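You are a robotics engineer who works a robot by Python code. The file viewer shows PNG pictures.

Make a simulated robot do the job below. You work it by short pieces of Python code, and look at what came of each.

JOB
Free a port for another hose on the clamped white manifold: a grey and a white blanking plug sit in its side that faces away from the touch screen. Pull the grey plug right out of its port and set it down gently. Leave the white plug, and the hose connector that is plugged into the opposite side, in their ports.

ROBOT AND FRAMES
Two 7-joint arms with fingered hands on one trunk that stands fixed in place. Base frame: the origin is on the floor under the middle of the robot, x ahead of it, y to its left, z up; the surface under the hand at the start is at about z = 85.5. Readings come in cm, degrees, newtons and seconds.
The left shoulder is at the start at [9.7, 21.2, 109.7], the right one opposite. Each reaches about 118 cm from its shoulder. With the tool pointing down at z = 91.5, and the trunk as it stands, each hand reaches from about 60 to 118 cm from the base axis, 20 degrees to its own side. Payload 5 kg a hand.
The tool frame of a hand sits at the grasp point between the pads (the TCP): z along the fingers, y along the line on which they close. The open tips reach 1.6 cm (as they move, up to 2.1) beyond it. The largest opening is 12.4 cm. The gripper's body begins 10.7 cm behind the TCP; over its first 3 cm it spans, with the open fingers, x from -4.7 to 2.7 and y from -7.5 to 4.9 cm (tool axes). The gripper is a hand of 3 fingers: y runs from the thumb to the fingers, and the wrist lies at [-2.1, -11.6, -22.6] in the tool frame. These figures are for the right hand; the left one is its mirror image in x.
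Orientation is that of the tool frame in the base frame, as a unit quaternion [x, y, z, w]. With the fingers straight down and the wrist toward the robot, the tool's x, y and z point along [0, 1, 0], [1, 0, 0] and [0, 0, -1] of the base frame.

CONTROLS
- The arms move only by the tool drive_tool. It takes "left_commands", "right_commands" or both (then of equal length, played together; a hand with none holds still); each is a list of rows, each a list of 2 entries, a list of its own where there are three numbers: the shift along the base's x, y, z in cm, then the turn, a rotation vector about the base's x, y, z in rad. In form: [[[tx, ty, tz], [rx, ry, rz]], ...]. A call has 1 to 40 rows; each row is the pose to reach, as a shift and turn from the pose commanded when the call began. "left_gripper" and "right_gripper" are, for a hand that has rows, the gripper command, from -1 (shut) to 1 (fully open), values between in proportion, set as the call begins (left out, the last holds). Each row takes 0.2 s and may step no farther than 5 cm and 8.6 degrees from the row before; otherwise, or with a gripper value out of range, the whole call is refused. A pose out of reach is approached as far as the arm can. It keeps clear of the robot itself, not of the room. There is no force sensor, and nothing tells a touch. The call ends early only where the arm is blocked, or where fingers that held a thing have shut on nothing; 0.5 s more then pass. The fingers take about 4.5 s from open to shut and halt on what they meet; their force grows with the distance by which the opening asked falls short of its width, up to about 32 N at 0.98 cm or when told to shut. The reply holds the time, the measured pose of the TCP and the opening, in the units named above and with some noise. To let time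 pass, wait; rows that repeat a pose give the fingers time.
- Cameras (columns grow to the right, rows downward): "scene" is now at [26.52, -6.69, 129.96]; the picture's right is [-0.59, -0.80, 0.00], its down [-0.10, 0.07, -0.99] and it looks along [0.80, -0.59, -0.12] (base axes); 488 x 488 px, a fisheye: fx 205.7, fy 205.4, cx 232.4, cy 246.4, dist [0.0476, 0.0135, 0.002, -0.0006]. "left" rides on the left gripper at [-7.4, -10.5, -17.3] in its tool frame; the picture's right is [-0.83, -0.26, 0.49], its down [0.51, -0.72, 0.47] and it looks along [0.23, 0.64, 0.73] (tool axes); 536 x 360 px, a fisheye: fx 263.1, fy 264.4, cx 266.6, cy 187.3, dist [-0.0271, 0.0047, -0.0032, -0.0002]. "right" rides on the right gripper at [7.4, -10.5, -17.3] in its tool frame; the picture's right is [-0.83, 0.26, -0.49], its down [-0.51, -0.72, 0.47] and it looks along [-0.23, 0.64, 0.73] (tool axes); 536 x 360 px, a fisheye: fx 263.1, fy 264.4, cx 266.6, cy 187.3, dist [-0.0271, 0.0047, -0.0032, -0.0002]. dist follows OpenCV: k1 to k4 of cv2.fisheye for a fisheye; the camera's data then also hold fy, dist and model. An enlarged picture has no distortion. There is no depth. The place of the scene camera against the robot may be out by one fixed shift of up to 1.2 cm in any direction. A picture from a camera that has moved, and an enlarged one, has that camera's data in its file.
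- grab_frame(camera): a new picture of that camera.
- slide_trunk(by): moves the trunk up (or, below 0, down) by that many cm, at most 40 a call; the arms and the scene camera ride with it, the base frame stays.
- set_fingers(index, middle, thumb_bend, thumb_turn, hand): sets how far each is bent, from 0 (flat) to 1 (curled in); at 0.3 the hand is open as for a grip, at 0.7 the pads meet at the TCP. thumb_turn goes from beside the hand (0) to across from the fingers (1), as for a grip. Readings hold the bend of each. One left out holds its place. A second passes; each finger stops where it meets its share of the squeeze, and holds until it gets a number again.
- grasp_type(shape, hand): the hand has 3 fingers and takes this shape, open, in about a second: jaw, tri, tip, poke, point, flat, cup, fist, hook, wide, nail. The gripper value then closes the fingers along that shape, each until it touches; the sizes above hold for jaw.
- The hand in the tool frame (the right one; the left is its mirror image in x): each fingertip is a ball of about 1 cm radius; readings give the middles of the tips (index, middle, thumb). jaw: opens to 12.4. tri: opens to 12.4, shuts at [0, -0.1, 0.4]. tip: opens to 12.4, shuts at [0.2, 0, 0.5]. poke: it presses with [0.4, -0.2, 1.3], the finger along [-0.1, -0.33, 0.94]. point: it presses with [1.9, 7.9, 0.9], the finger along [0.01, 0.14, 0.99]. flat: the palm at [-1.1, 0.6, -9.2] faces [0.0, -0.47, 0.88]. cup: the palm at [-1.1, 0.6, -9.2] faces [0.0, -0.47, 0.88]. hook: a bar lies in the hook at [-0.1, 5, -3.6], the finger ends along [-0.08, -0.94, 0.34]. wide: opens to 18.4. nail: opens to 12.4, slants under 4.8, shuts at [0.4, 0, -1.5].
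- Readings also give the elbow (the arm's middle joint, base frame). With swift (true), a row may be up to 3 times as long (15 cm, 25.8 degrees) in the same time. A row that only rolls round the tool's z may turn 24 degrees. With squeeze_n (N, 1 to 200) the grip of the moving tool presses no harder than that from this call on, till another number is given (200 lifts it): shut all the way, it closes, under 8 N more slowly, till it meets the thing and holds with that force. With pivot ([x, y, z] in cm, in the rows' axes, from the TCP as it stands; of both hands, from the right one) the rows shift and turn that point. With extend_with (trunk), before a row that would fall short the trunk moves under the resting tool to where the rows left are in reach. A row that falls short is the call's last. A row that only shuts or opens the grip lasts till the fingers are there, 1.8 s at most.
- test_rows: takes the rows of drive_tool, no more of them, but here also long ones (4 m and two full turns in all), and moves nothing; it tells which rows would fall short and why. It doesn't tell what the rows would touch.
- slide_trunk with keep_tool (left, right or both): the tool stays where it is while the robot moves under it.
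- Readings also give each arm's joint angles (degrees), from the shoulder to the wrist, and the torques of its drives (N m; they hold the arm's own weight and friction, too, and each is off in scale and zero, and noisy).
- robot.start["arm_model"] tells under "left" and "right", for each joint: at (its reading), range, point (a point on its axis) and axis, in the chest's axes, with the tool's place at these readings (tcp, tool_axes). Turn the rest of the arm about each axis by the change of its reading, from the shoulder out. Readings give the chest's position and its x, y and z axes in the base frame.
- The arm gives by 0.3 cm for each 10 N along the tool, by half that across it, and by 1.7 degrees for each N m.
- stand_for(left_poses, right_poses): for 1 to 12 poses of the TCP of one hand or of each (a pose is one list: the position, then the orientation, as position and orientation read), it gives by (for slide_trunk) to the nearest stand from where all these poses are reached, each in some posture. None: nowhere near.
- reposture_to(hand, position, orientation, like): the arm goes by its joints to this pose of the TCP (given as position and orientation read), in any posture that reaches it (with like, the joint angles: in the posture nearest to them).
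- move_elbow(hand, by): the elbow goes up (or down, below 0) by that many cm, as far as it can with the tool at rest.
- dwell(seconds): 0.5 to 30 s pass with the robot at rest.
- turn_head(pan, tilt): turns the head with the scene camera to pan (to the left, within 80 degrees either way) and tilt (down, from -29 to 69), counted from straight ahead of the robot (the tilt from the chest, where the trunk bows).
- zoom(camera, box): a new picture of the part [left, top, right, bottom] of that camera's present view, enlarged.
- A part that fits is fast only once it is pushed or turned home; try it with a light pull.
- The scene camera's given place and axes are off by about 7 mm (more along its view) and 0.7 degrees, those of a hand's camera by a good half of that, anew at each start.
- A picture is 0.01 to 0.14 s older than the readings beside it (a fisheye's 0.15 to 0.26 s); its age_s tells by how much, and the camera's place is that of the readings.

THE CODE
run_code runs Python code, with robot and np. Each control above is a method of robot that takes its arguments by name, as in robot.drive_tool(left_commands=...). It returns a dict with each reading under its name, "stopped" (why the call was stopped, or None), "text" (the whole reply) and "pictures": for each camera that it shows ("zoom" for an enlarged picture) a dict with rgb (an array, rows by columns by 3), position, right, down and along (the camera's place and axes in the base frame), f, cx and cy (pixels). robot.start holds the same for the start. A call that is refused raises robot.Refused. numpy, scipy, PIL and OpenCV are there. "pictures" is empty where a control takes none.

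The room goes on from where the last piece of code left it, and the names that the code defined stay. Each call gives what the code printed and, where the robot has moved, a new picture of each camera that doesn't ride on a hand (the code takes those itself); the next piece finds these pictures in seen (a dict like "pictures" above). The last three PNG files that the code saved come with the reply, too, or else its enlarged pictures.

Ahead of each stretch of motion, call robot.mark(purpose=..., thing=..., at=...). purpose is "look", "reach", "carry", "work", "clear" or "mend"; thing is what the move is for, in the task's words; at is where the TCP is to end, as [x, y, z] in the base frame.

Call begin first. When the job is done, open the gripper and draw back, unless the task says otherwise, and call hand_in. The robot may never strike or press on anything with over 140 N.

Request:
begin()

```text
The code runs in /workdir/runs/start0.
t: 0.0
left_position: [73.02, 24.05, 118.12]
left_orientation: [0.707, 0.707, -0.001, 0.0]
left_width: 12.37
left_shape: jaw
left_bend: [0.3, 0.3, 0.3, 0.97]
left_fingertips: [[-0.9, 7.12, 0.38], [1.61, 7.09, 0.55], [-0.03, -7.21, 0.2]]
left_joint angles: [118.0, 42.4, -36.9, 107.2, 63.0, -115.2, 43.5]
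left_joint torques: [36.53, 0.69, 12.31, 1.02, -0.66, 1.23, 0.09]
left_elbow: [46.44, 51.84, 107.8]
right_position: [64.12, -36.08, 118.13]
right_orientation: [0.707, 0.707, 0.0, -0.001]
right_width: 12.37
right_shape: jaw
right_bend: [0.3, 0.3, 0.3, 0.97]
right_fingertips: [[0.95, 7.12, 0.42], [-1.61, 7.18, 0.51], [0.01, -7.23, 0.2]]
right_joint angles: [114.2, 60.6, -30.5, 115.0, -104.4, 111.9, -140.2]
right_joint torques: [30.54, 6.7, 12.81, -2.51, -0.54, -1.46, -0.26]
right_elbow: [34.66, -62.05, 108.14]
trunk travel left (down, up): [-28.6, 27.8]
chest position: [8.15, -0.09, 110.84]
chest axes: [[0.8126, -0.0002, -0.5828], [0.0002, 1.0, 0.0], [0.5828, -0.0001, 0.8126]]
head pan, tilt: [-36.5, 7.0]
at 0 s; pictures: scene
```

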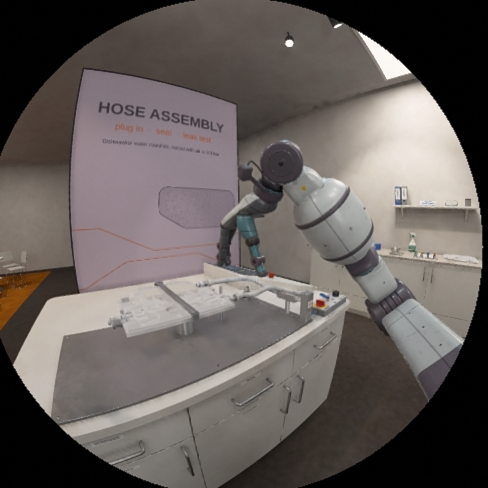

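```python
print(robot.start.keys())
print(robot.start['arm_model'])
from PIL import Image
def save(p,name,scale=1):
    im=Image.fromarray(np.asarray(p['rgb']).astype(np.uint8))
    if scale!=1: im=im.resize((int(im.width*scale),int(im.height*scale)),Image.LANCZOS)
    im.save(name)
def info(p): return {k:v for k,v in p.items() if k!='rgb'}
print(info(robot.start['pictures']['scene']))
r=robot.zoom(camera='scene',box=[90,230,290,370]); z0=r['pictures']['zoom']; print(info(z0)); save(z0,'z0.png')
r=robot.grab_frame(camera='left'); l0=r['pictures']['left']; print(info(l0)); save(l0,'l0.png',2)
r=robot.grab_frame(camera='right'); r0=r['pictures']['right']; print(info(r0)); save(r0,'r0.png',2)
```

```text
dict_keys(['stopped', 'text', 't', 'left_position', 'left_orientation', 'left_width', 'left_shape', 'left_bend', 'left_fingertips', 'left_joint angles', 'left_joint torques', 'left_elbow', 'right_position', 'right_orientation', 'right_width', 'right_shape', 'right_bend', 'right_fingertips', 'right_joint angles', 'right_joint torques', 'right_elbow', 'trunk travel left (down, up)', 'chest position', 'chest axes', 'head pan, tilt', 'pictures', 'arm_model'])
{'left': {'at': [118.05, 42.45, -36.9, 107.19, 63.01, -115.17, 43.47], 'range': [[-66.0, 170.0], [-23.0, 147.0], [-147.0, 147.0], [2.0, 144.0], [-164.0, 164.0], [-115.0, 115.0], [-172.0, 172.0]], 'point': [[2.0, 12.79, 0.0], [2.0, 21.17, 0.0], [11.35, 30.86, 4.98], [33.09, 51.87, 19.82], [32.33, 44.92, 32.61], [26.03, 26.22, 55.25], [31.28, 26.22, 53.61]], 'axis': [[0.0, -1.0, 0.0], [-0.4702, 0.0, 0.8825], [-0.6512, -0.6749, -0.347], [0.7587, -0.5901, -0.2761], [0.21, 0.6227, -0.7538], [-0.2053, -0.7257, -0.6567], [-0.9545, 0.0001, 0.2983]], 'slides': [False, False, False, False, False, False, False], 'tcp': [48.58, 24.08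, 43.67], 'tool_axes': [[0.0001, 1.0, 0.0001], [0.8126, -0.0002, 0.5828], [0.5828, 0.0, -0.8126]]}, 'right': {'at': [114.24, 60.62, -30.47, 114.96, -104.43, 111.94, -140.24], 'range': [[-66.0, 170.0], [-23.0, 147.0], [-147.0, 147.0], [2.0, 144.0], [-164.0, 164.0], [-115.0, 115.0], [-172.0, 172.0]], 'point': [[2.0, -12.8, 0.0], [2.0, -21.17, 0.0], [8.42, -33.68, 2.89], [23.58, -61.97, 13.11], [23.07, -56.04, 26.42], [18.73, -38.23, 50.2], [23.98, -38.23, 48.57]], 'axis': [[0.0, -1.0, 0.0], [0.4106, 0.0, -0.9118], [0.4473, -0.8714, 0.2014], [-0.893, -0.4228, 0.154], [-0.1443, 0.5932, 0.792], [-0.1903, 0.7688, -0.6105], [0.9547, -0.0002, -0.2977]], 'slides': [False, False, False, False, False, False, False], 'tcp': [41.29, -36.1, 38.64], 'tool_axes': [[0.0002, 1.0, 0.0001], [0.8123, -0.0002, 0.5833], [0.5833, 0.0, -0.8123]]}}
{'position': array([ 26.52,  -6.69, 129.96]), 'right': array([-0.5948, -0.8039,  0.    ]), 'down': array([-0.0986,  0.0729, -0.9925]), 'along': array([ 0.7978, -0.5903, -0.1226]), 'f': 205.7, 'cx': 232.4, 'cy': 246.4, 'fy': 205.4, 'dist': array([ 0.0476,  0.0135,  0.002 , -0.0006]), 'model': 'fisheye', 'age_s': 0.209}
{'position': array([ 26.52,  -6.69, 129.96]), 'right': array([-0.5948, -0.8039,  0.    ]), 'down': array([-0.0986,  0.0729, -0.9925]), 'along': array([ 0.7978, -0.5903, -0.1226]), 'f': 397.2, 'cx': 360.7, 'cy': 105.4, 'age_s': 0.209}
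{'position': array([ 62.57,  16.74, 135.4 ]), 'right': array([-0.2617, -0.8301, -0.4924]), 'down': array([-0.7217,  0.5071, -0.4713]), 'along': array([ 0.6408,  0.2321, -0.7317]), 'f': 263.1, 'cx': 266.6, 'cy': 187.3, 'fy': 264.4, 'dist': array([-0.0271,  0.0047, -0.0032, -0.0002]), 'model': 'fisheye', 'age_s': 0.239}
{'position': array([ 53.73, -28.72, 135.41]), 'right': array([ 0.261 , -0.8309,  0.4914]), 'down': array([-0.722 , -0.5059, -0.4719]), 'along': array([ 0.6407, -0.2316, -0.7321]), 'f': 263.1, 'cx': 266.6, 'cy': 187.3, 'fy': 264.4, 'dist': array([-0.0271,  0.0047, -0.0032, -0.0002]), 'model': 'fisheye', 'age_s': 0.247}
at 0 s; pictures: z0.png, l0.png, r0.png
```

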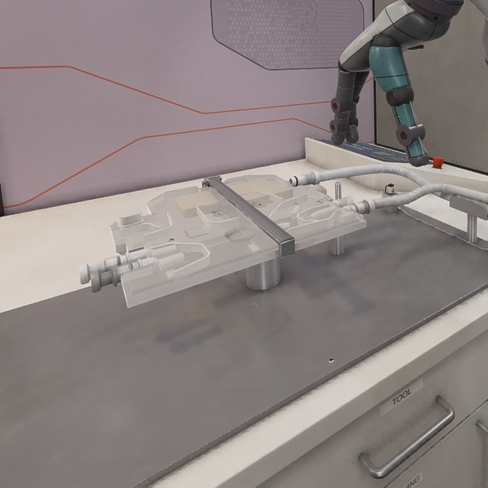

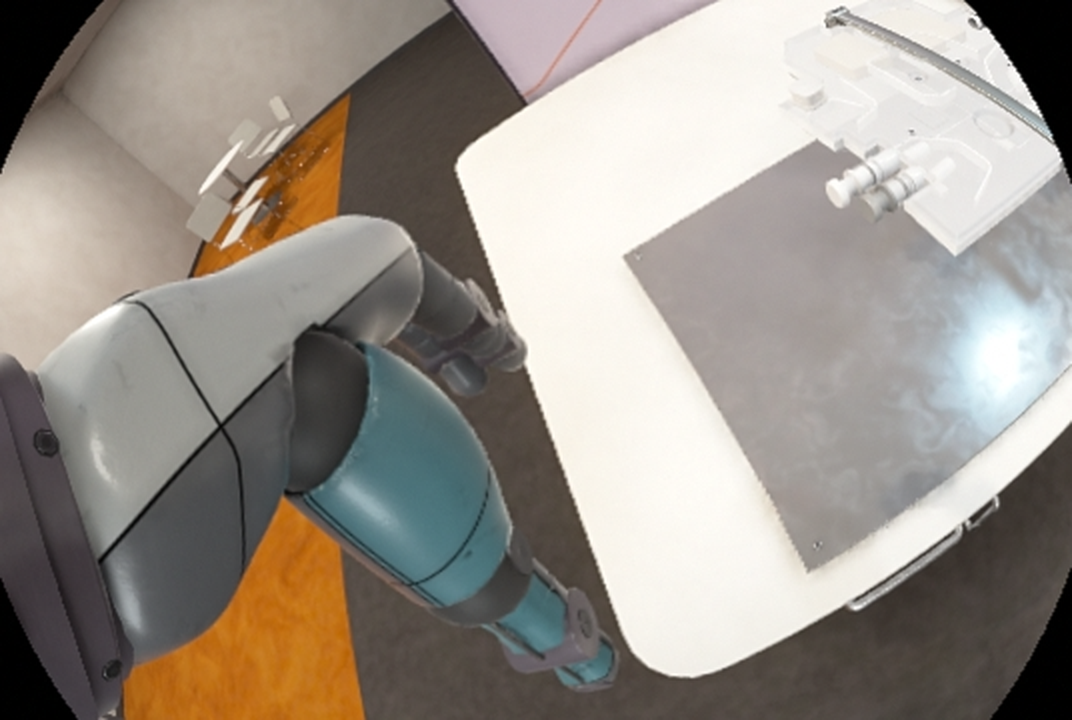

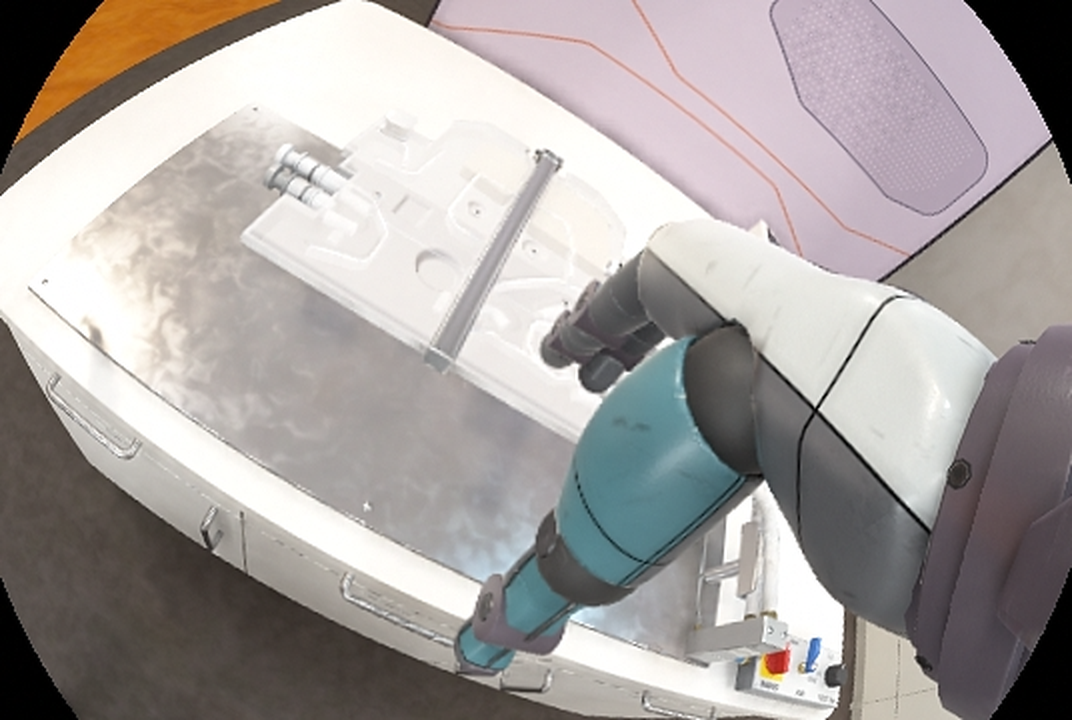

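```python
r=robot.zoom(camera='scene',box=[96,298,146,348]); zs=r['pictures']['zoom']; print(info(zs), zs['rgb'].shape); save(zs,'zs.png',2)
r=robot.zoom(camera='left',box=[400,50,490,130]); zl=r['pictures']['zoom']; print(info(zl), zl['rgb'].shape); save(zl,'zl.png',2)
r=robot.zoom(camera='right',box=[115,55,195,125]); zr=r['pictures']['zoom']; print(info(zr), zr['rgb'].shape); save(zr,'zr.png',2)
```

```text
{'position': array([ 26.52,  -6.69, 129.96]), 'right': array([-0.5948, -0.8039,  0.    ]), 'down': array([-0.0986,  0.0729, -0.9925]), 'along': array([ 0.7978, -0.5903, -0.1226]), 'f': 1312.6, 'cx': 1079.9, 'cy': -335.9, 'age_s': 0.209} (488, 488, 3)
{'position': array([ 62.57,  16.74, 135.4 ]), 'right': array([-0.2617, -0.8301, -0.4924]), 'down': array([-0.7217,  0.5071, -0.4713]), 'along': array([ 0.6408,  0.2321, -0.7317]), 'f': 648.0, 'cx': -370.1, 'cy': 624.0, 'age_s': 0.239} (536, 536, 3)
{'position': array([ 53.73, -28.72, 135.41]), 'right': array([ 0.261 , -0.8309,  0.4914]), 'down': array([-0.722 , -0.5059, -0.4719]), 'along': array([ 0.6407, -0.2316, -0.7321]), 'f': 1180.8, 'cx': 872.9, 'cy': 792.7, 'age_s': 0.247} (536, 536, 3)
at 0 s; pictures: zs.png, zl.png, zr.png
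```

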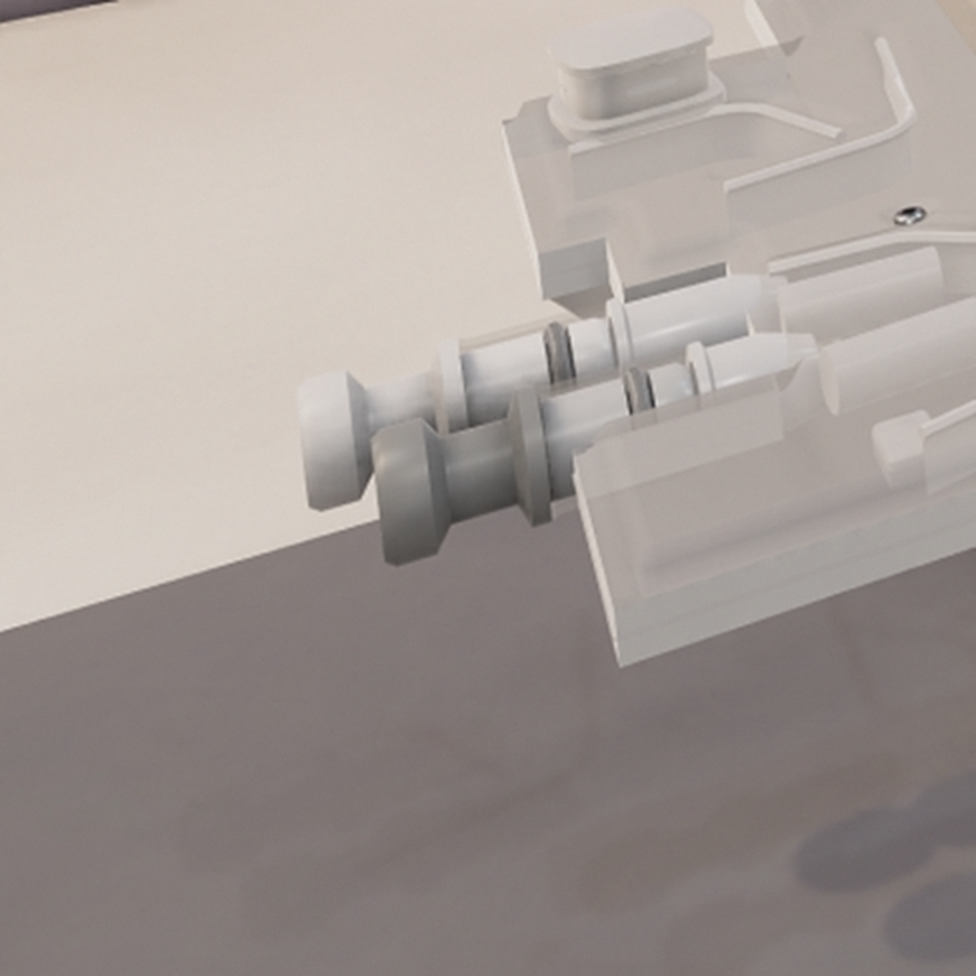

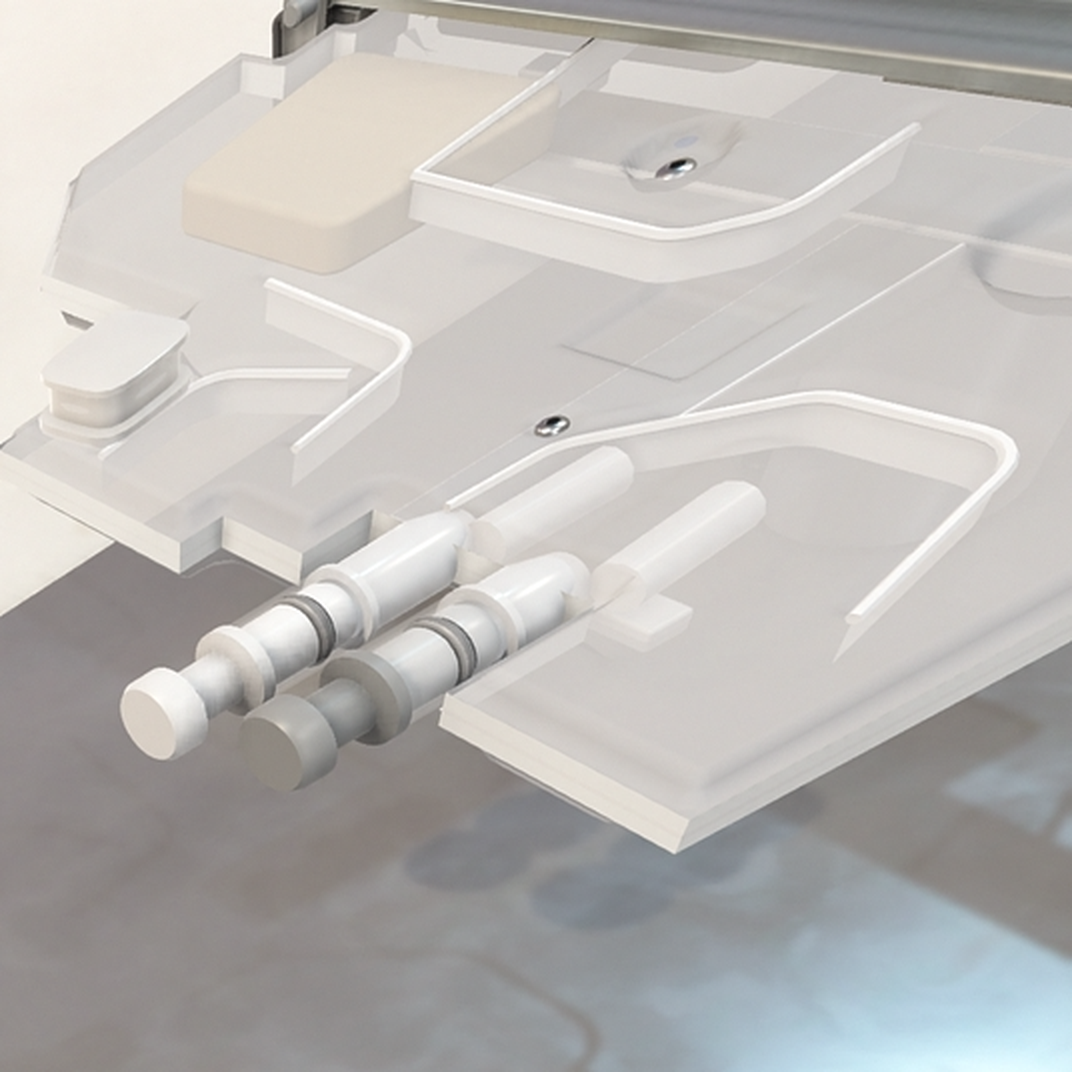

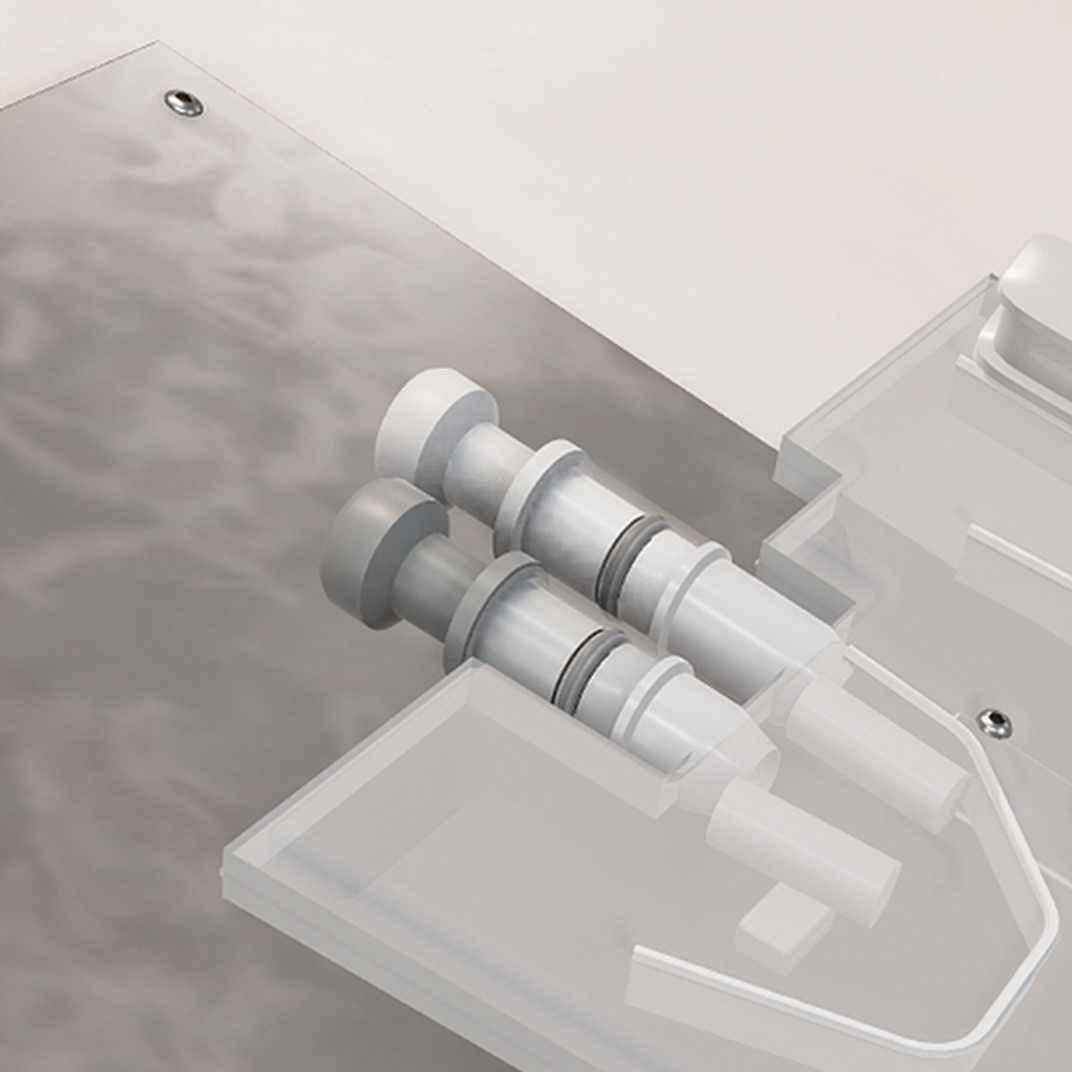

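```python
import cv2
from scipy.spatial.transform import Rotation as R
def ray(p,u,v):
    if p.get('model')=='fisheye':
        K=np.array([[p['f'],0,p['cx']],[0,p['fy'],p['cy']],[0,0,1]])
        x,y=cv2.fisheye.undistortPoints(np.array([[[u,v]]],float),K,np.array(p['dist'],float))[0,0]
    else:
        x=(u-p['cx'])/p['f']; y=(v-p['cy'])/p.get('fy',p['f'])
    d=x*np.array(p['right'])+y*np.array(p['down'])+np.array(p['along'])
    return np.array(p['position'],float), d/np.linalg.norm(d)
def proj(p,X):
    X=np.atleast_2d(X)-np.array(p['position'])
    c=np.stack([X@p['right'],X@p['down'],X@p['along']],1)
    if p.get('model')=='fisheye':
        r=np.hypot(c[:,0],c[:,1]); th=np.arctan2(r,c[:,2]); k=p['dist']
        td=th*(1+k[0]*th**2+k[1]*th**4+k[2]*th**6+k[3]*th**8)
        return np.stack([p['f']*td*c[:,0]/r+p['cx'],p['fy']*td*c[:,1]/r+p['cy']],1)
    return np.stack([p['f']*c[:,0]/c[:,2]+p['cx'],p['f']*c[:,1]/c[:,2]+p['cy']],1)
def tri(obs,s=2):
    A=np.zeros((3,3));b=np.zeros(3);rs=[]
    for p,u,v in obs:
        o,d=ray(p,(u+.5)/s-.5,(v+.5)/s-.5); M=np.eye(3)-np.outer(d,d);A+=M;b+=M@o;rs.append((o,M))
    X=np.linalg.solve(A,b)
    return X.round(2),[ (M@(X-o)).round(2) for o,M in rs]
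print('screw',tri([(zs,909,215),(zl,552,426),(zr,995,723)]))
print('screw lr',tri([(zl,552,426),(zr,995,723)]))
print('corner bottom',tri([(zs,621,666),(zl,675,853),(zr,224,898)]))
print('corner lr',tri([(zl,675,853),(zr,224,898)]))
print('notch corner top',tri([(zs,541,253),(zl,181,541),(zr,781,437)]))
print('grey head',tri([(zs,408,493),(zl,290,742),(zr,378,550)]))
print('white head',tri([(zs,331,441),(zl,164,713),(zr,431,432)]))
r=robot.zoom(camera='scene',box=[190,240,360,330]); z1=r['pictures']['zoom']; save(z1,'z1.png',2)
```

```text
screw (array([ 94.24, -18.2 , 100.31]), [array([ 0.02,  0.28, -0.08]), array([-0.15, -0.11, -0.02]), array([ 0.13, -0.17,  0.1 ])])
screw lr (array([ 94.26, -18.03, 100.27]), [array([-0.1 ,  0.02, -0.1 ]), array([ 0.1 , -0.02,  0.1 ])])
corner bottom (array([ 81.41, -10.57,  98.49]), [array([ 0.01,  0.22, -0.02]), array([-0.05, -0.1 ,  0.04]), array([ 0.04, -0.12, -0.03])])
corner lr (array([ 81.42, -10.43,  98.49]), [array([-0.02,  0.  , -0.01]), array([ 0.02, -0.  ,  0.01])])
notch corner top (array([ 99.12, -10.82,  99.62]), [array([ 0.01,  0.29, -0.02]), array([-0.19, -0.1 , -0.11]), array([ 0.18, -0.18,  0.13])])
grey head (array([90.19, -7.62, 98.9 ]), [array([0.03, 0.25, 0.05]), array([-0.14, -0.07, -0.06]), array([ 0.11, -0.18,  0.  ])])
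white head (array([93.78, -6.38, 98.86]), [array([0.04, 0.27, 0.09]), array([-0.13, -0.07, -0.07]), array([ 0.09, -0.2 , -0.02])])
at 0 s; pictures: z1.png
```

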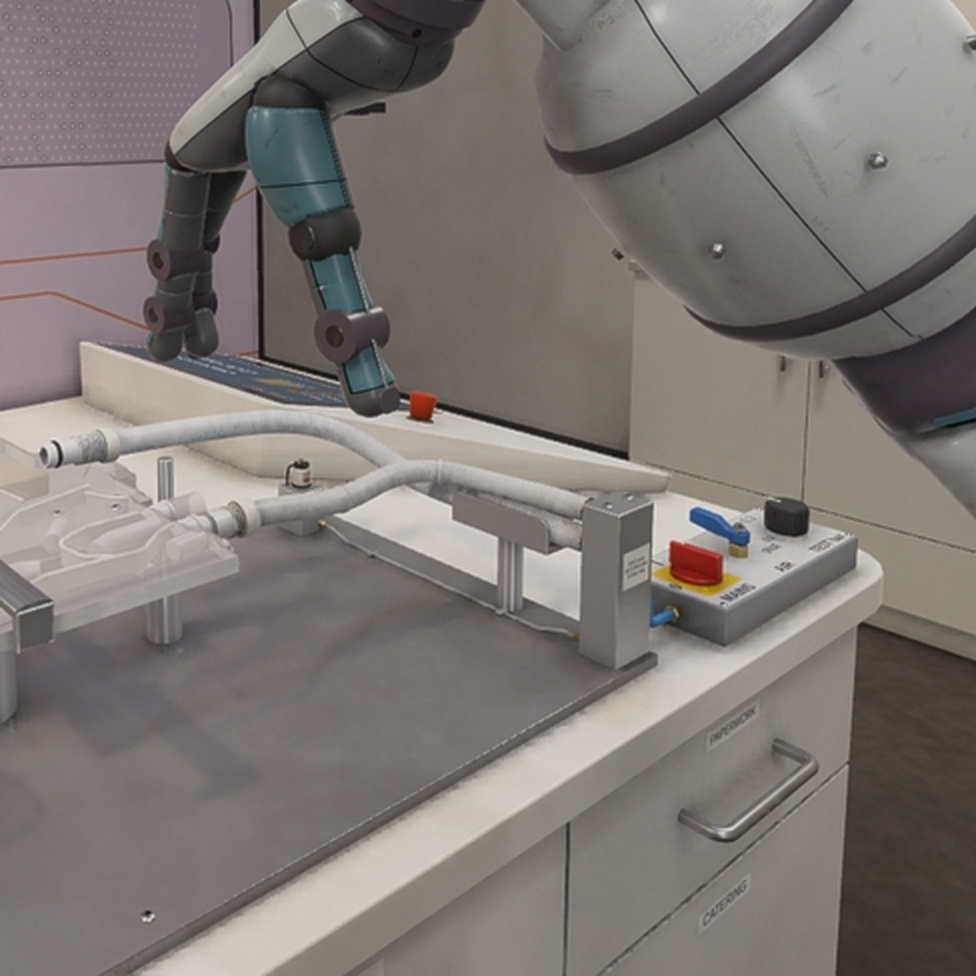

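```python
r=robot.zoom(camera='left',box=[408,68,468,120]); zl2=r['pictures']['zoom']; print(info(zl2), zl2['rgb'].shape); save(zl2,'zl2.png',2)
r=robot.zoom(camera='right',box=[125,65,180,115]); zr2=r['pictures']['zoom']; print(info(zr2), zr2['rgb'].shape); save(zr2,'zr2.png',2)
r=robot.zoom(camera='right',box=[100,40,300,210]); zr3=r['pictures']['zoom']; print(info(zr3), zr3['rgb'].shape); save(zr3,'zr3.png',2)
```

```text
{'position': array([ 62.57,  16.74, 135.4 ]), 'right': array([-0.2617, -0.8301, -0.4924]), 'down': array([-0.7217,  0.5071, -0.4713]), 'along': array([ 0.6408,  0.2321, -0.7317]), 'f': 1107.4, 'cx': -684.9, 'cy': 790.0, 'age_s': 0.239} (536, 536, 3)
{'position': array([ 53.73, -28.72, 135.41]), 'right': array([ 0.261 , -0.8309,  0.4914]), 'down': array([-0.722 , -0.5059, -0.4719]), 'along': array([ 0.6407, -0.2316, -0.7321]), 'f': 1723.8, 'cx': 1144.0, 'cy': 1012.0, 'age_s': 0.247} (536, 536, 3)
{'position': array([ 53.73, -28.72, 135.41]), 'right': array([ 0.261 , -0.8309,  0.4914]), 'down': array([-0.722 , -0.5059, -0.4719]), 'along': array([ 0.6407, -0.2316, -0.7321]), 'f': 527.8, 'cx': 459.6, 'cy': 443.4, 'age_s': 0.247} (536, 536, 3)
at 0 s; pictures: zl2.png, zr2.png, zr3.png
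```

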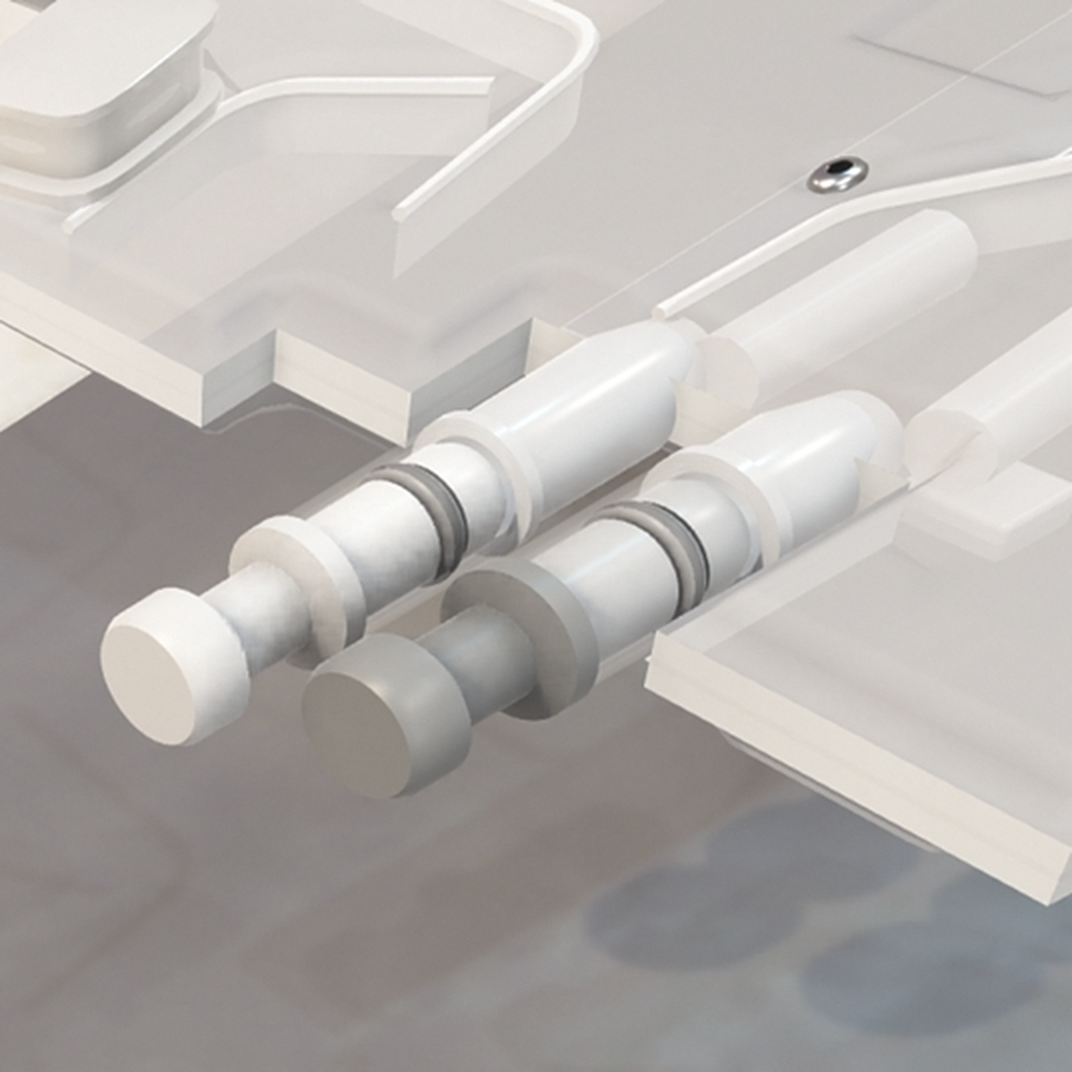

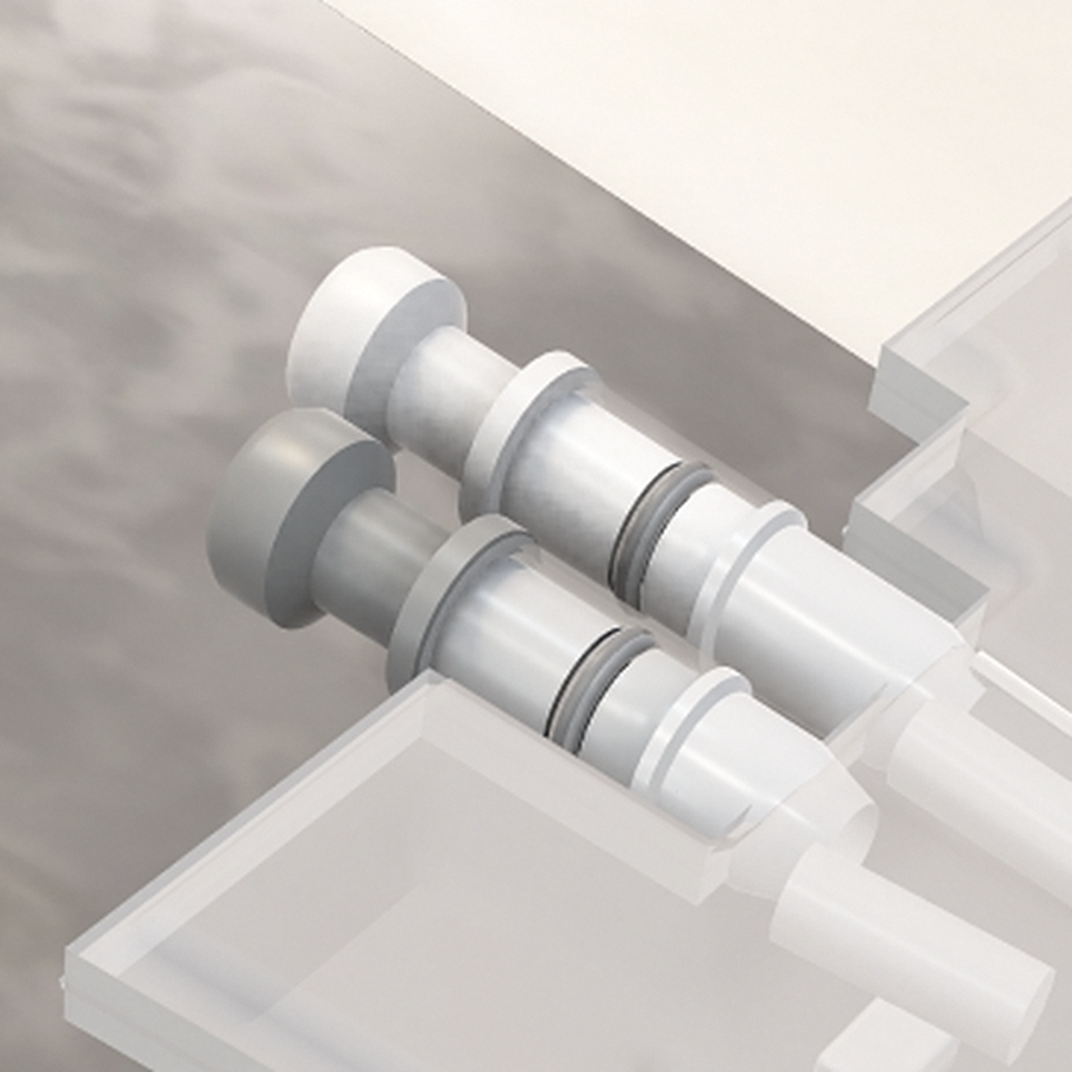

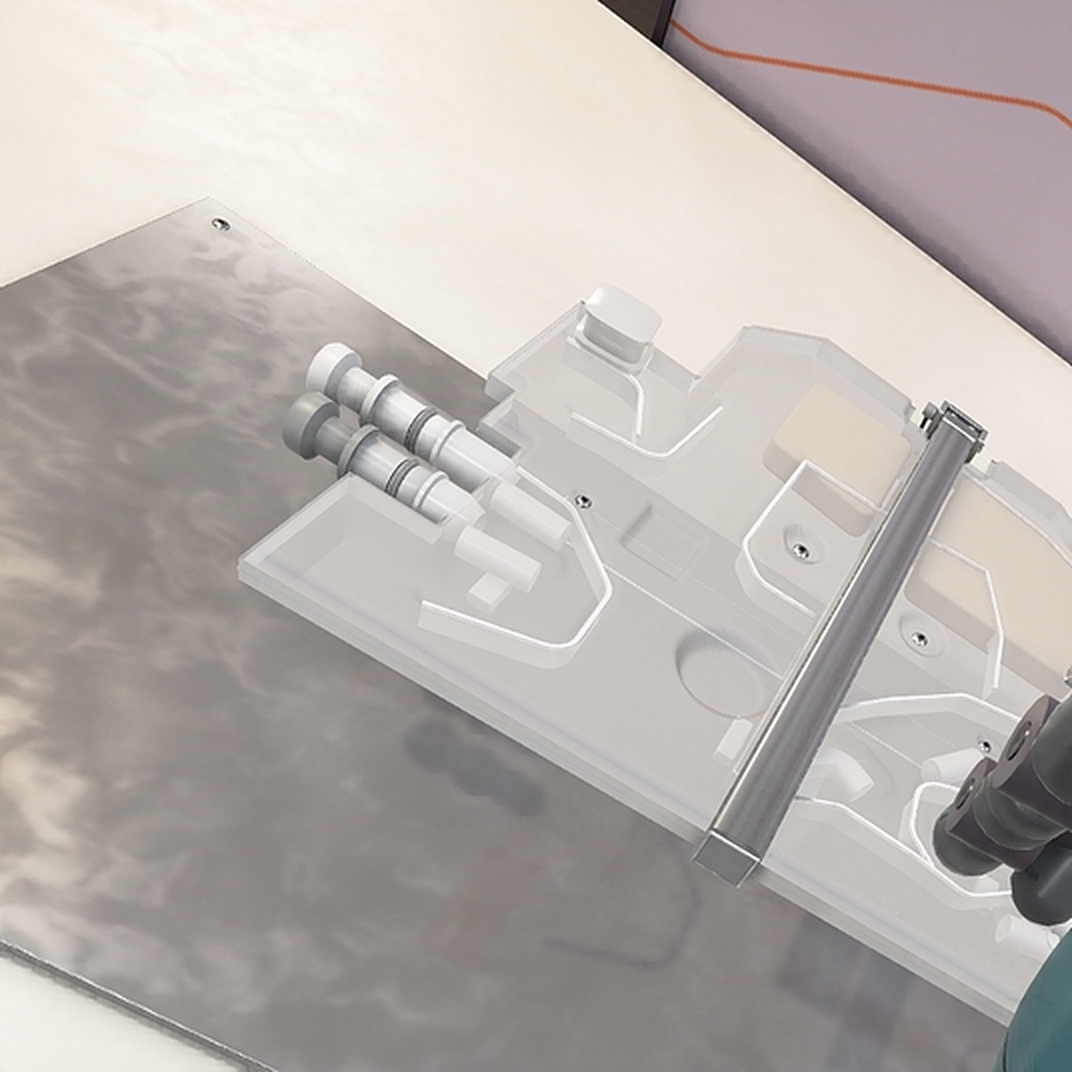

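```python
def onz(p,u,v,z,s=2):
    o,d=ray(p,(u+.5)/s-.5,(v+.5)/s-.5); return (o+d*(z-o[2])/d[2]).round(2)
P={}
P['c1top']=tri([(zl2,655,632),(zr2,431,670)])
P['c0top']=tri([(zl2,1069,848),(zr2,67,948)])
P['c0bot']=tri([(zl2,1048,905),(zr2,66,1017)])
P['n1top']=tri([(zl2,203,376),(zr2,882,345)])
P['n2top']=tri([(zl2,277,329),(zr2,968,402)])
P['n3top']=tri([(zl2,411,394),(zr2,856,499)])
P['n4top']=tri([(zl2,533,317),(zr2,988,590)])
for k,v in P.items(): print(k,v)
print('near edge bottom', onz(zr3,239,581,98.49), onz(zr3,690,851,98.49), onz(zr3,1000,1041,98.49))
print('near edge bottom left cam', onz(zl,675,853,98.49), onz(zl,1070,642,98.49))
print('near edge bottom scene', onz(zs,621,666,98.49), onz(zs,975,550,98.49), onz(z0,127.5,307,98.49,1),onz(z0,366,226,98.49,1))
r=robot.zoom(camera='left',box=[295,105,345,150]); zl3=r['pictures']['zoom']; save(zl3,'zl3.png',1)
r=robot.zoom(camera='left',box=[385,250,435,295]); zl4=r['pictures']['zoom']; save(zl4,'zl4.png',1)
r=robot.zoom(camera='scene',box=[40,395,90,440]); zs4=r['pictures']['zoom']; save(zs4,'zs4.png',1)
```

```text
c1top (array([ 88.44, -10.39,  99.59]), [array([-0.06,  0.01, -0.05]), array([ 0.06, -0.01,  0.05])])
c0top (array([ 81.45, -10.4 ,  99.66]), [array([-0.02,  0.  , -0.02]), array([ 0.02, -0.  ,  0.02])])
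c0bot (array([ 81.42, -10.42,  98.51]), [array([-0.01,  0.  , -0.  ]), array([ 0.01, -0.  ,  0.  ])])
n1top (array([ 99.15, -10.64,  99.58]), [array([-0.1 ,  0.02, -0.12]), array([ 0.1 , -0.02,  0.12])])
n2top (array([ 99.1 , -12.04,  99.63]), [array([-0.1 ,  0.02, -0.12]), array([ 0.1 , -0.02,  0.12])])
n3top (array([ 95.83, -12.09,  99.61]), [array([-0.08,  0.02, -0.09]), array([ 0.08, -0.02,  0.09])])
n4top (array([ 95.74, -14.2 ,  99.67]), [array([-0.11,  0.02, -0.12]), array([ 0.11, -0.02,  0.12])])
near edge bottom [ 81.33 -10.46  98.49] [ 81.04 -30.22  98.49] [ 80.59 -46.54  98.49]
near edge bottom left cam [ 81.44 -10.44  98.49] [ 81.45 -19.11  98.49]
near edge bottom scene [ 81.44 -10.79  98.49] [ 81.48 -17.11  98.49] [ 81.64 -10.78  98.49] [ 82.93 -49.66  98.49]
at 0 s; pictures: zl3.png, zl4.png, zs4.png
```

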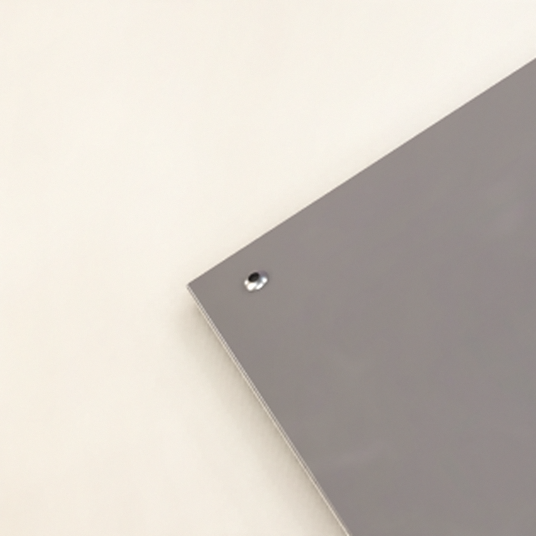

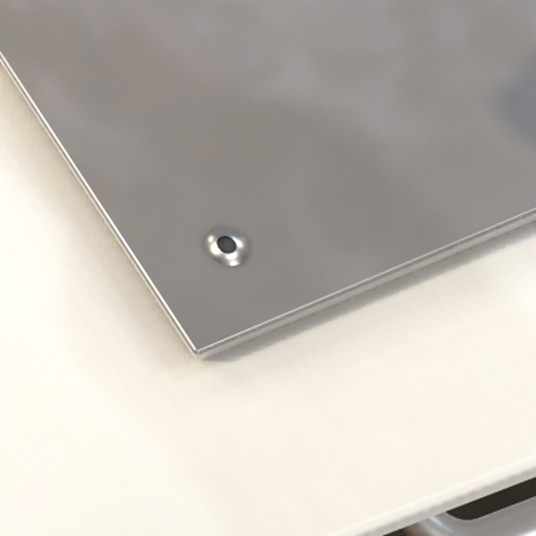

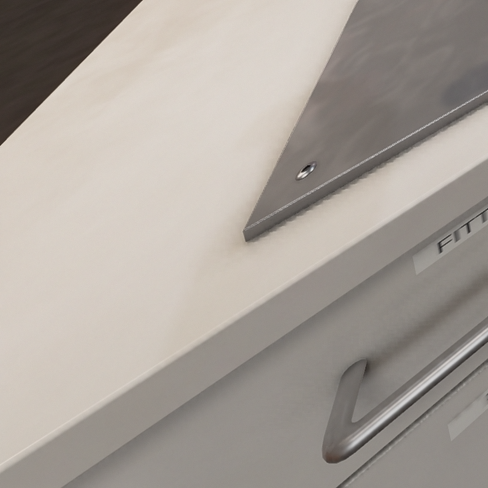

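```python
r=robot.zoom(camera='right',box=[0,122,44,162]); zr4=r['pictures']['zoom']; save(zr4,'zr4.png',1)
print('far corner',tri([(zl3,188*2,285*2),(zr,158,41)]))
print('far screw',tri([(zl3,254*2,278*2),(zr,183,97)]))
print('near corner',tri([(zl4,198,352),(zs4,244,231)],1))
print('near screw',tri([(zl4,226,244),(zs4,306,169)],1))
```

```text
far corner (array([115.69,  14.71,  85.73]), [array([-0.08,  0.01, -0.08]), array([ 0.08, -0.01,  0.08])])
far screw (array([113.93,  12.78,  86.  ]), [array([-0.07,  0.01, -0.08]), array([ 0.07, -0.01,  0.08])])
near corner (array([69.11, 14.37, 85.55]), [array([ 0.09, -0.15,  0.02]), array([-0.09,  0.15, -0.02])])
near screw (array([70.92, 12.44, 85.78]), [array([ 0.09, -0.15,  0.03]), array([-0.09,  0.15, -0.03])])
at 0 s; pictures: zr4.png
```

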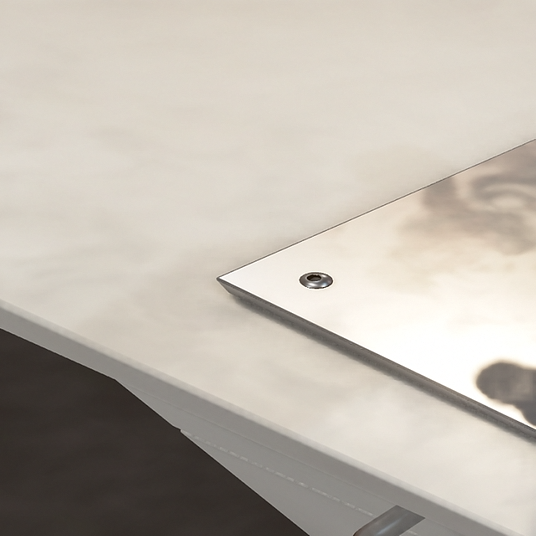

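```python
from scipy.optimize import least_squares
# observations in native pixel coords
def n2(u,v,s=2): return ((u+.5)/s-.5,(v+.5)/s-.5)
OBS={
 'screw':[('s',zs,n2(909,213)),('l',zl2,n2(840,166)),('r',zr,n2(994,718))],
 'c0bot':[('s',zs,n2(621,666)),('l',zl2,n2(1048,905)),('r',zr2,n2(66,1017))],
 'c0top':[('l',zl2,n2(1069,848)),('r',zr2,n2(67,948))],
 'c1top':[('s',zs,n2(574,455)),('l',zl2,n2(655,632)),('r',zr2,n2(431,670))],
 'n1top':[('s',zs,n2(541,253)),('l',zl2,n2(203,376)),('r',zr2,n2(882,345))],
 'n2top':[('s',zs,n2(606,239)),('l',zl2,n2(277,329)),('r',zr2,n2(968,402))],
 'n3top':[('l',zl2,n2(411,394)),('r',zr2,n2(856,499))],
 'n4top':[('s',zs,n2(725,262)),('l',zl2,n2(533,317)),('r',zr2,n2(988,590))],
 'farc':[('l',zl3,(188,285)),('r',zr,n2(158,41))],
 'fars':[('l',zl3,(254,278)),('r',zr,n2(183,97))],
 'nearc':[('l',zl4,(198,352)),('s',zs4,(244,231)),('r',zr4,(217,278))],
 'nears':[('l',zl4,(226,244)),('s',zs4,(306,169)),('r',zr4,(314,277))],
}
def corr(p,e):
    q=dict(p); Rm=R.from_rotvec(e[3:]).as_matrix()
    q['position']=np.array(p['position'])+e[:3]
    for k in('right','down','along'): q[k]=Rm@np.array(p[k])
    return q
names=list(OBS)
X0=np.array([tri([(p,*uv) for c,p,uv in OBS[n]],1)[0] for n in names])
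ci={'s':0,'l':1,'r':2}
def res(x):
    E=x[:18].reshape(3,6); X=x[18:].reshape(-1,3); out=[]
    for n,Xi in zip(names,X):
        for c,p,uv in OBS[n]:
            out+=list((proj(corr(p,E[ci[c]]),Xi)[0]-uv)/0.8)
    out+=list(E[0,:3]/0.7)+list(E[0,3:]/np.radians(0.45))
    for i in(1,2): out+=list(E[i,:3]/0.25)+list(E[i,3:]/np.radians(0.27))
    D=dict(zip(names,X))
    tops=[D[k][2] for k in names if k.endswith('top')]
    out+=list((np.array(tops)-np.mean(tops))/0.03)
    out+=[(D['farc'][2]-D['nearc'][2])/0.03,(D['fars'][2]-D['nears'][2])/0.03]
    return np.array(out)
sol=least_squares(res,np.r_[np.zeros(18),X0.ravel()])
E=sol.x[:18].reshape(3,6); print(np.c_[E[:,:3],np.degrees(E[:,3:])].round(2), sol.cost)
for n,X in zip(names,sol.x[18:].reshape(-1,3)): print(n,X.round(2))
cs,cl,cr=corr(zs,E[0]),corr(zl2,E[1]),corr(zr2,E[2])
print('grey head',tri([(cs,406,493),(cl,388,714),(cr,294,518)]))
print('grey collar',tri([(cs,536,456),(cl,520,638),(cr,466,612)]))
print('grey oring',tri([(cl,652,560),(cr,602,695)]))
print('white head',tri([(cs,329,441),(cl,176,666),(cr,372,345)]))
print('near edge', onz(corr(zr3,E[2]),239,581,98.4), onz(corr(zr3,E[2]),690,851,98.4), onz(corr(zr3,E[2]),1000,1041,98.4))
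```

```text
[[ 0.5   0.11 -0.45  0.78 -0.15  0.17]
 [ 0.23 -0.03 -0.35  0.11  0.22 -0.08]
 [-0.29  0.02  0.41  0.07  0.11  0.27]] 15.250082254165775
screw [ 94.02 -17.64 100.4 ]
c0bot [ 81.23 -10.04  98.55]
c0top [ 81.25 -10.02  99.68]
c1top [ 88.18 -10.01  99.64]
n1top [ 98.77 -10.28  99.68]
n2top [ 98.76 -11.67  99.68]
n3top [ 95.52 -11.71  99.67]
n4top [ 95.47 -13.83  99.69]
farc [114.52  14.73  86.43]
fars [112.82  12.84  86.67]
nearc [68.9  14.63 86.43]
nears [70.65 12.74 86.67]
grey head (array([89.91, -7.12, 98.99]), [array([ 0.01, -0.02,  0.02]), array([-0.06,  0.02, -0.06]), array([ 0.05, -0.01,  0.04])])
grey collar (array([90.02, -9.4 , 98.96]), [array([0.02, 0.02, 0.04]), array([0.01, 0.  , 0.01]), array([-0.03, -0.02, -0.04])])
grey oring (array([ 89.84, -11.38,  99.21]), [array([ 0.02, -0.  ,  0.02]), array([-0.02,  0.  , -0.02])])
white head (array([93.4 , -5.89, 99.01]), [array([ 0.02, -0.01,  0.05]), array([-0.01,  0.03, -0.03]), array([-0.01, -0.02, -0.02])])
near edge [ 81.23 -10.03  98.4 ] [ 81.01 -30.04  98.4 ] [ 80.62 -46.55  98.4 ]
at 0 s; pictures: none, as the robot has not moved
```

```python
from PIL import ImageDraw
def overlay(p,circles,name,s=2,pts=()):
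    im=Image.fromarray(np.asarray(p['rgb']).astype(np.uint8)); im=im.resize((im.width*s,im.height*s),Image.LANCZOS); d=ImageDraw.Draw(im)
    t=np.linspace(0,2*np.pi,60)
    for c,r_,col in circles:
        X=np.array(c)+r_*np.stack([np.cos(t),0*t,np.sin(t)],1)
        uv=(proj(p,X)+.5)*s-.5
        d.line([tuple(a) for a in uv],fill=col,width=1)
    for X,rad,col in pts:
        uv=(proj(p,X)[0]+.5)*s-.5
        v=np.array(X)-p['position']; v/=np.linalg.norm(v); a=np.cross(v,[0.3,0.2,1]); a/=np.linalg.norm(a); b=np.cross(v,a)
        ring=(proj(p,np.array(X)+rad*(np.outer(np.cos(t),a)+np.outer(np.sin(t),b)))+.5)*s-.5
        d.line([tuple(a) for a in ring],fill=col,width=1); d.ellipse([uv[0]-2,uv[1]-2,uv[0]+2,uv[1]+2],fill=col)
    im.save(name)
prof=[(0,1.2,'red'),(-0.25,1.4,'orange'),(-1.0,1.4,'green'),(-1.25,0.92,'blue'),(-2.45,0.92,'blue'),(-2.65,1.42,'green'),(-3.0,1.42,'red'),(-4.7,1.15,'magenta'),(-6.2,1.15,'magenta')]
def plugc(G): return [((G[0],G[1]+dy,G[2]),r_,c) for dy,r_,c in prof]
G=np.array([89.93,-6.58,98.99])
overlay(cs,plugc(G),'o1.png');overlay(cl,plugc(G),'o2.png');overlay(cr,plugc(G),'o3.png')
```

```text
at 0 s; pictures: o1.png, o2.png, o3.png
```

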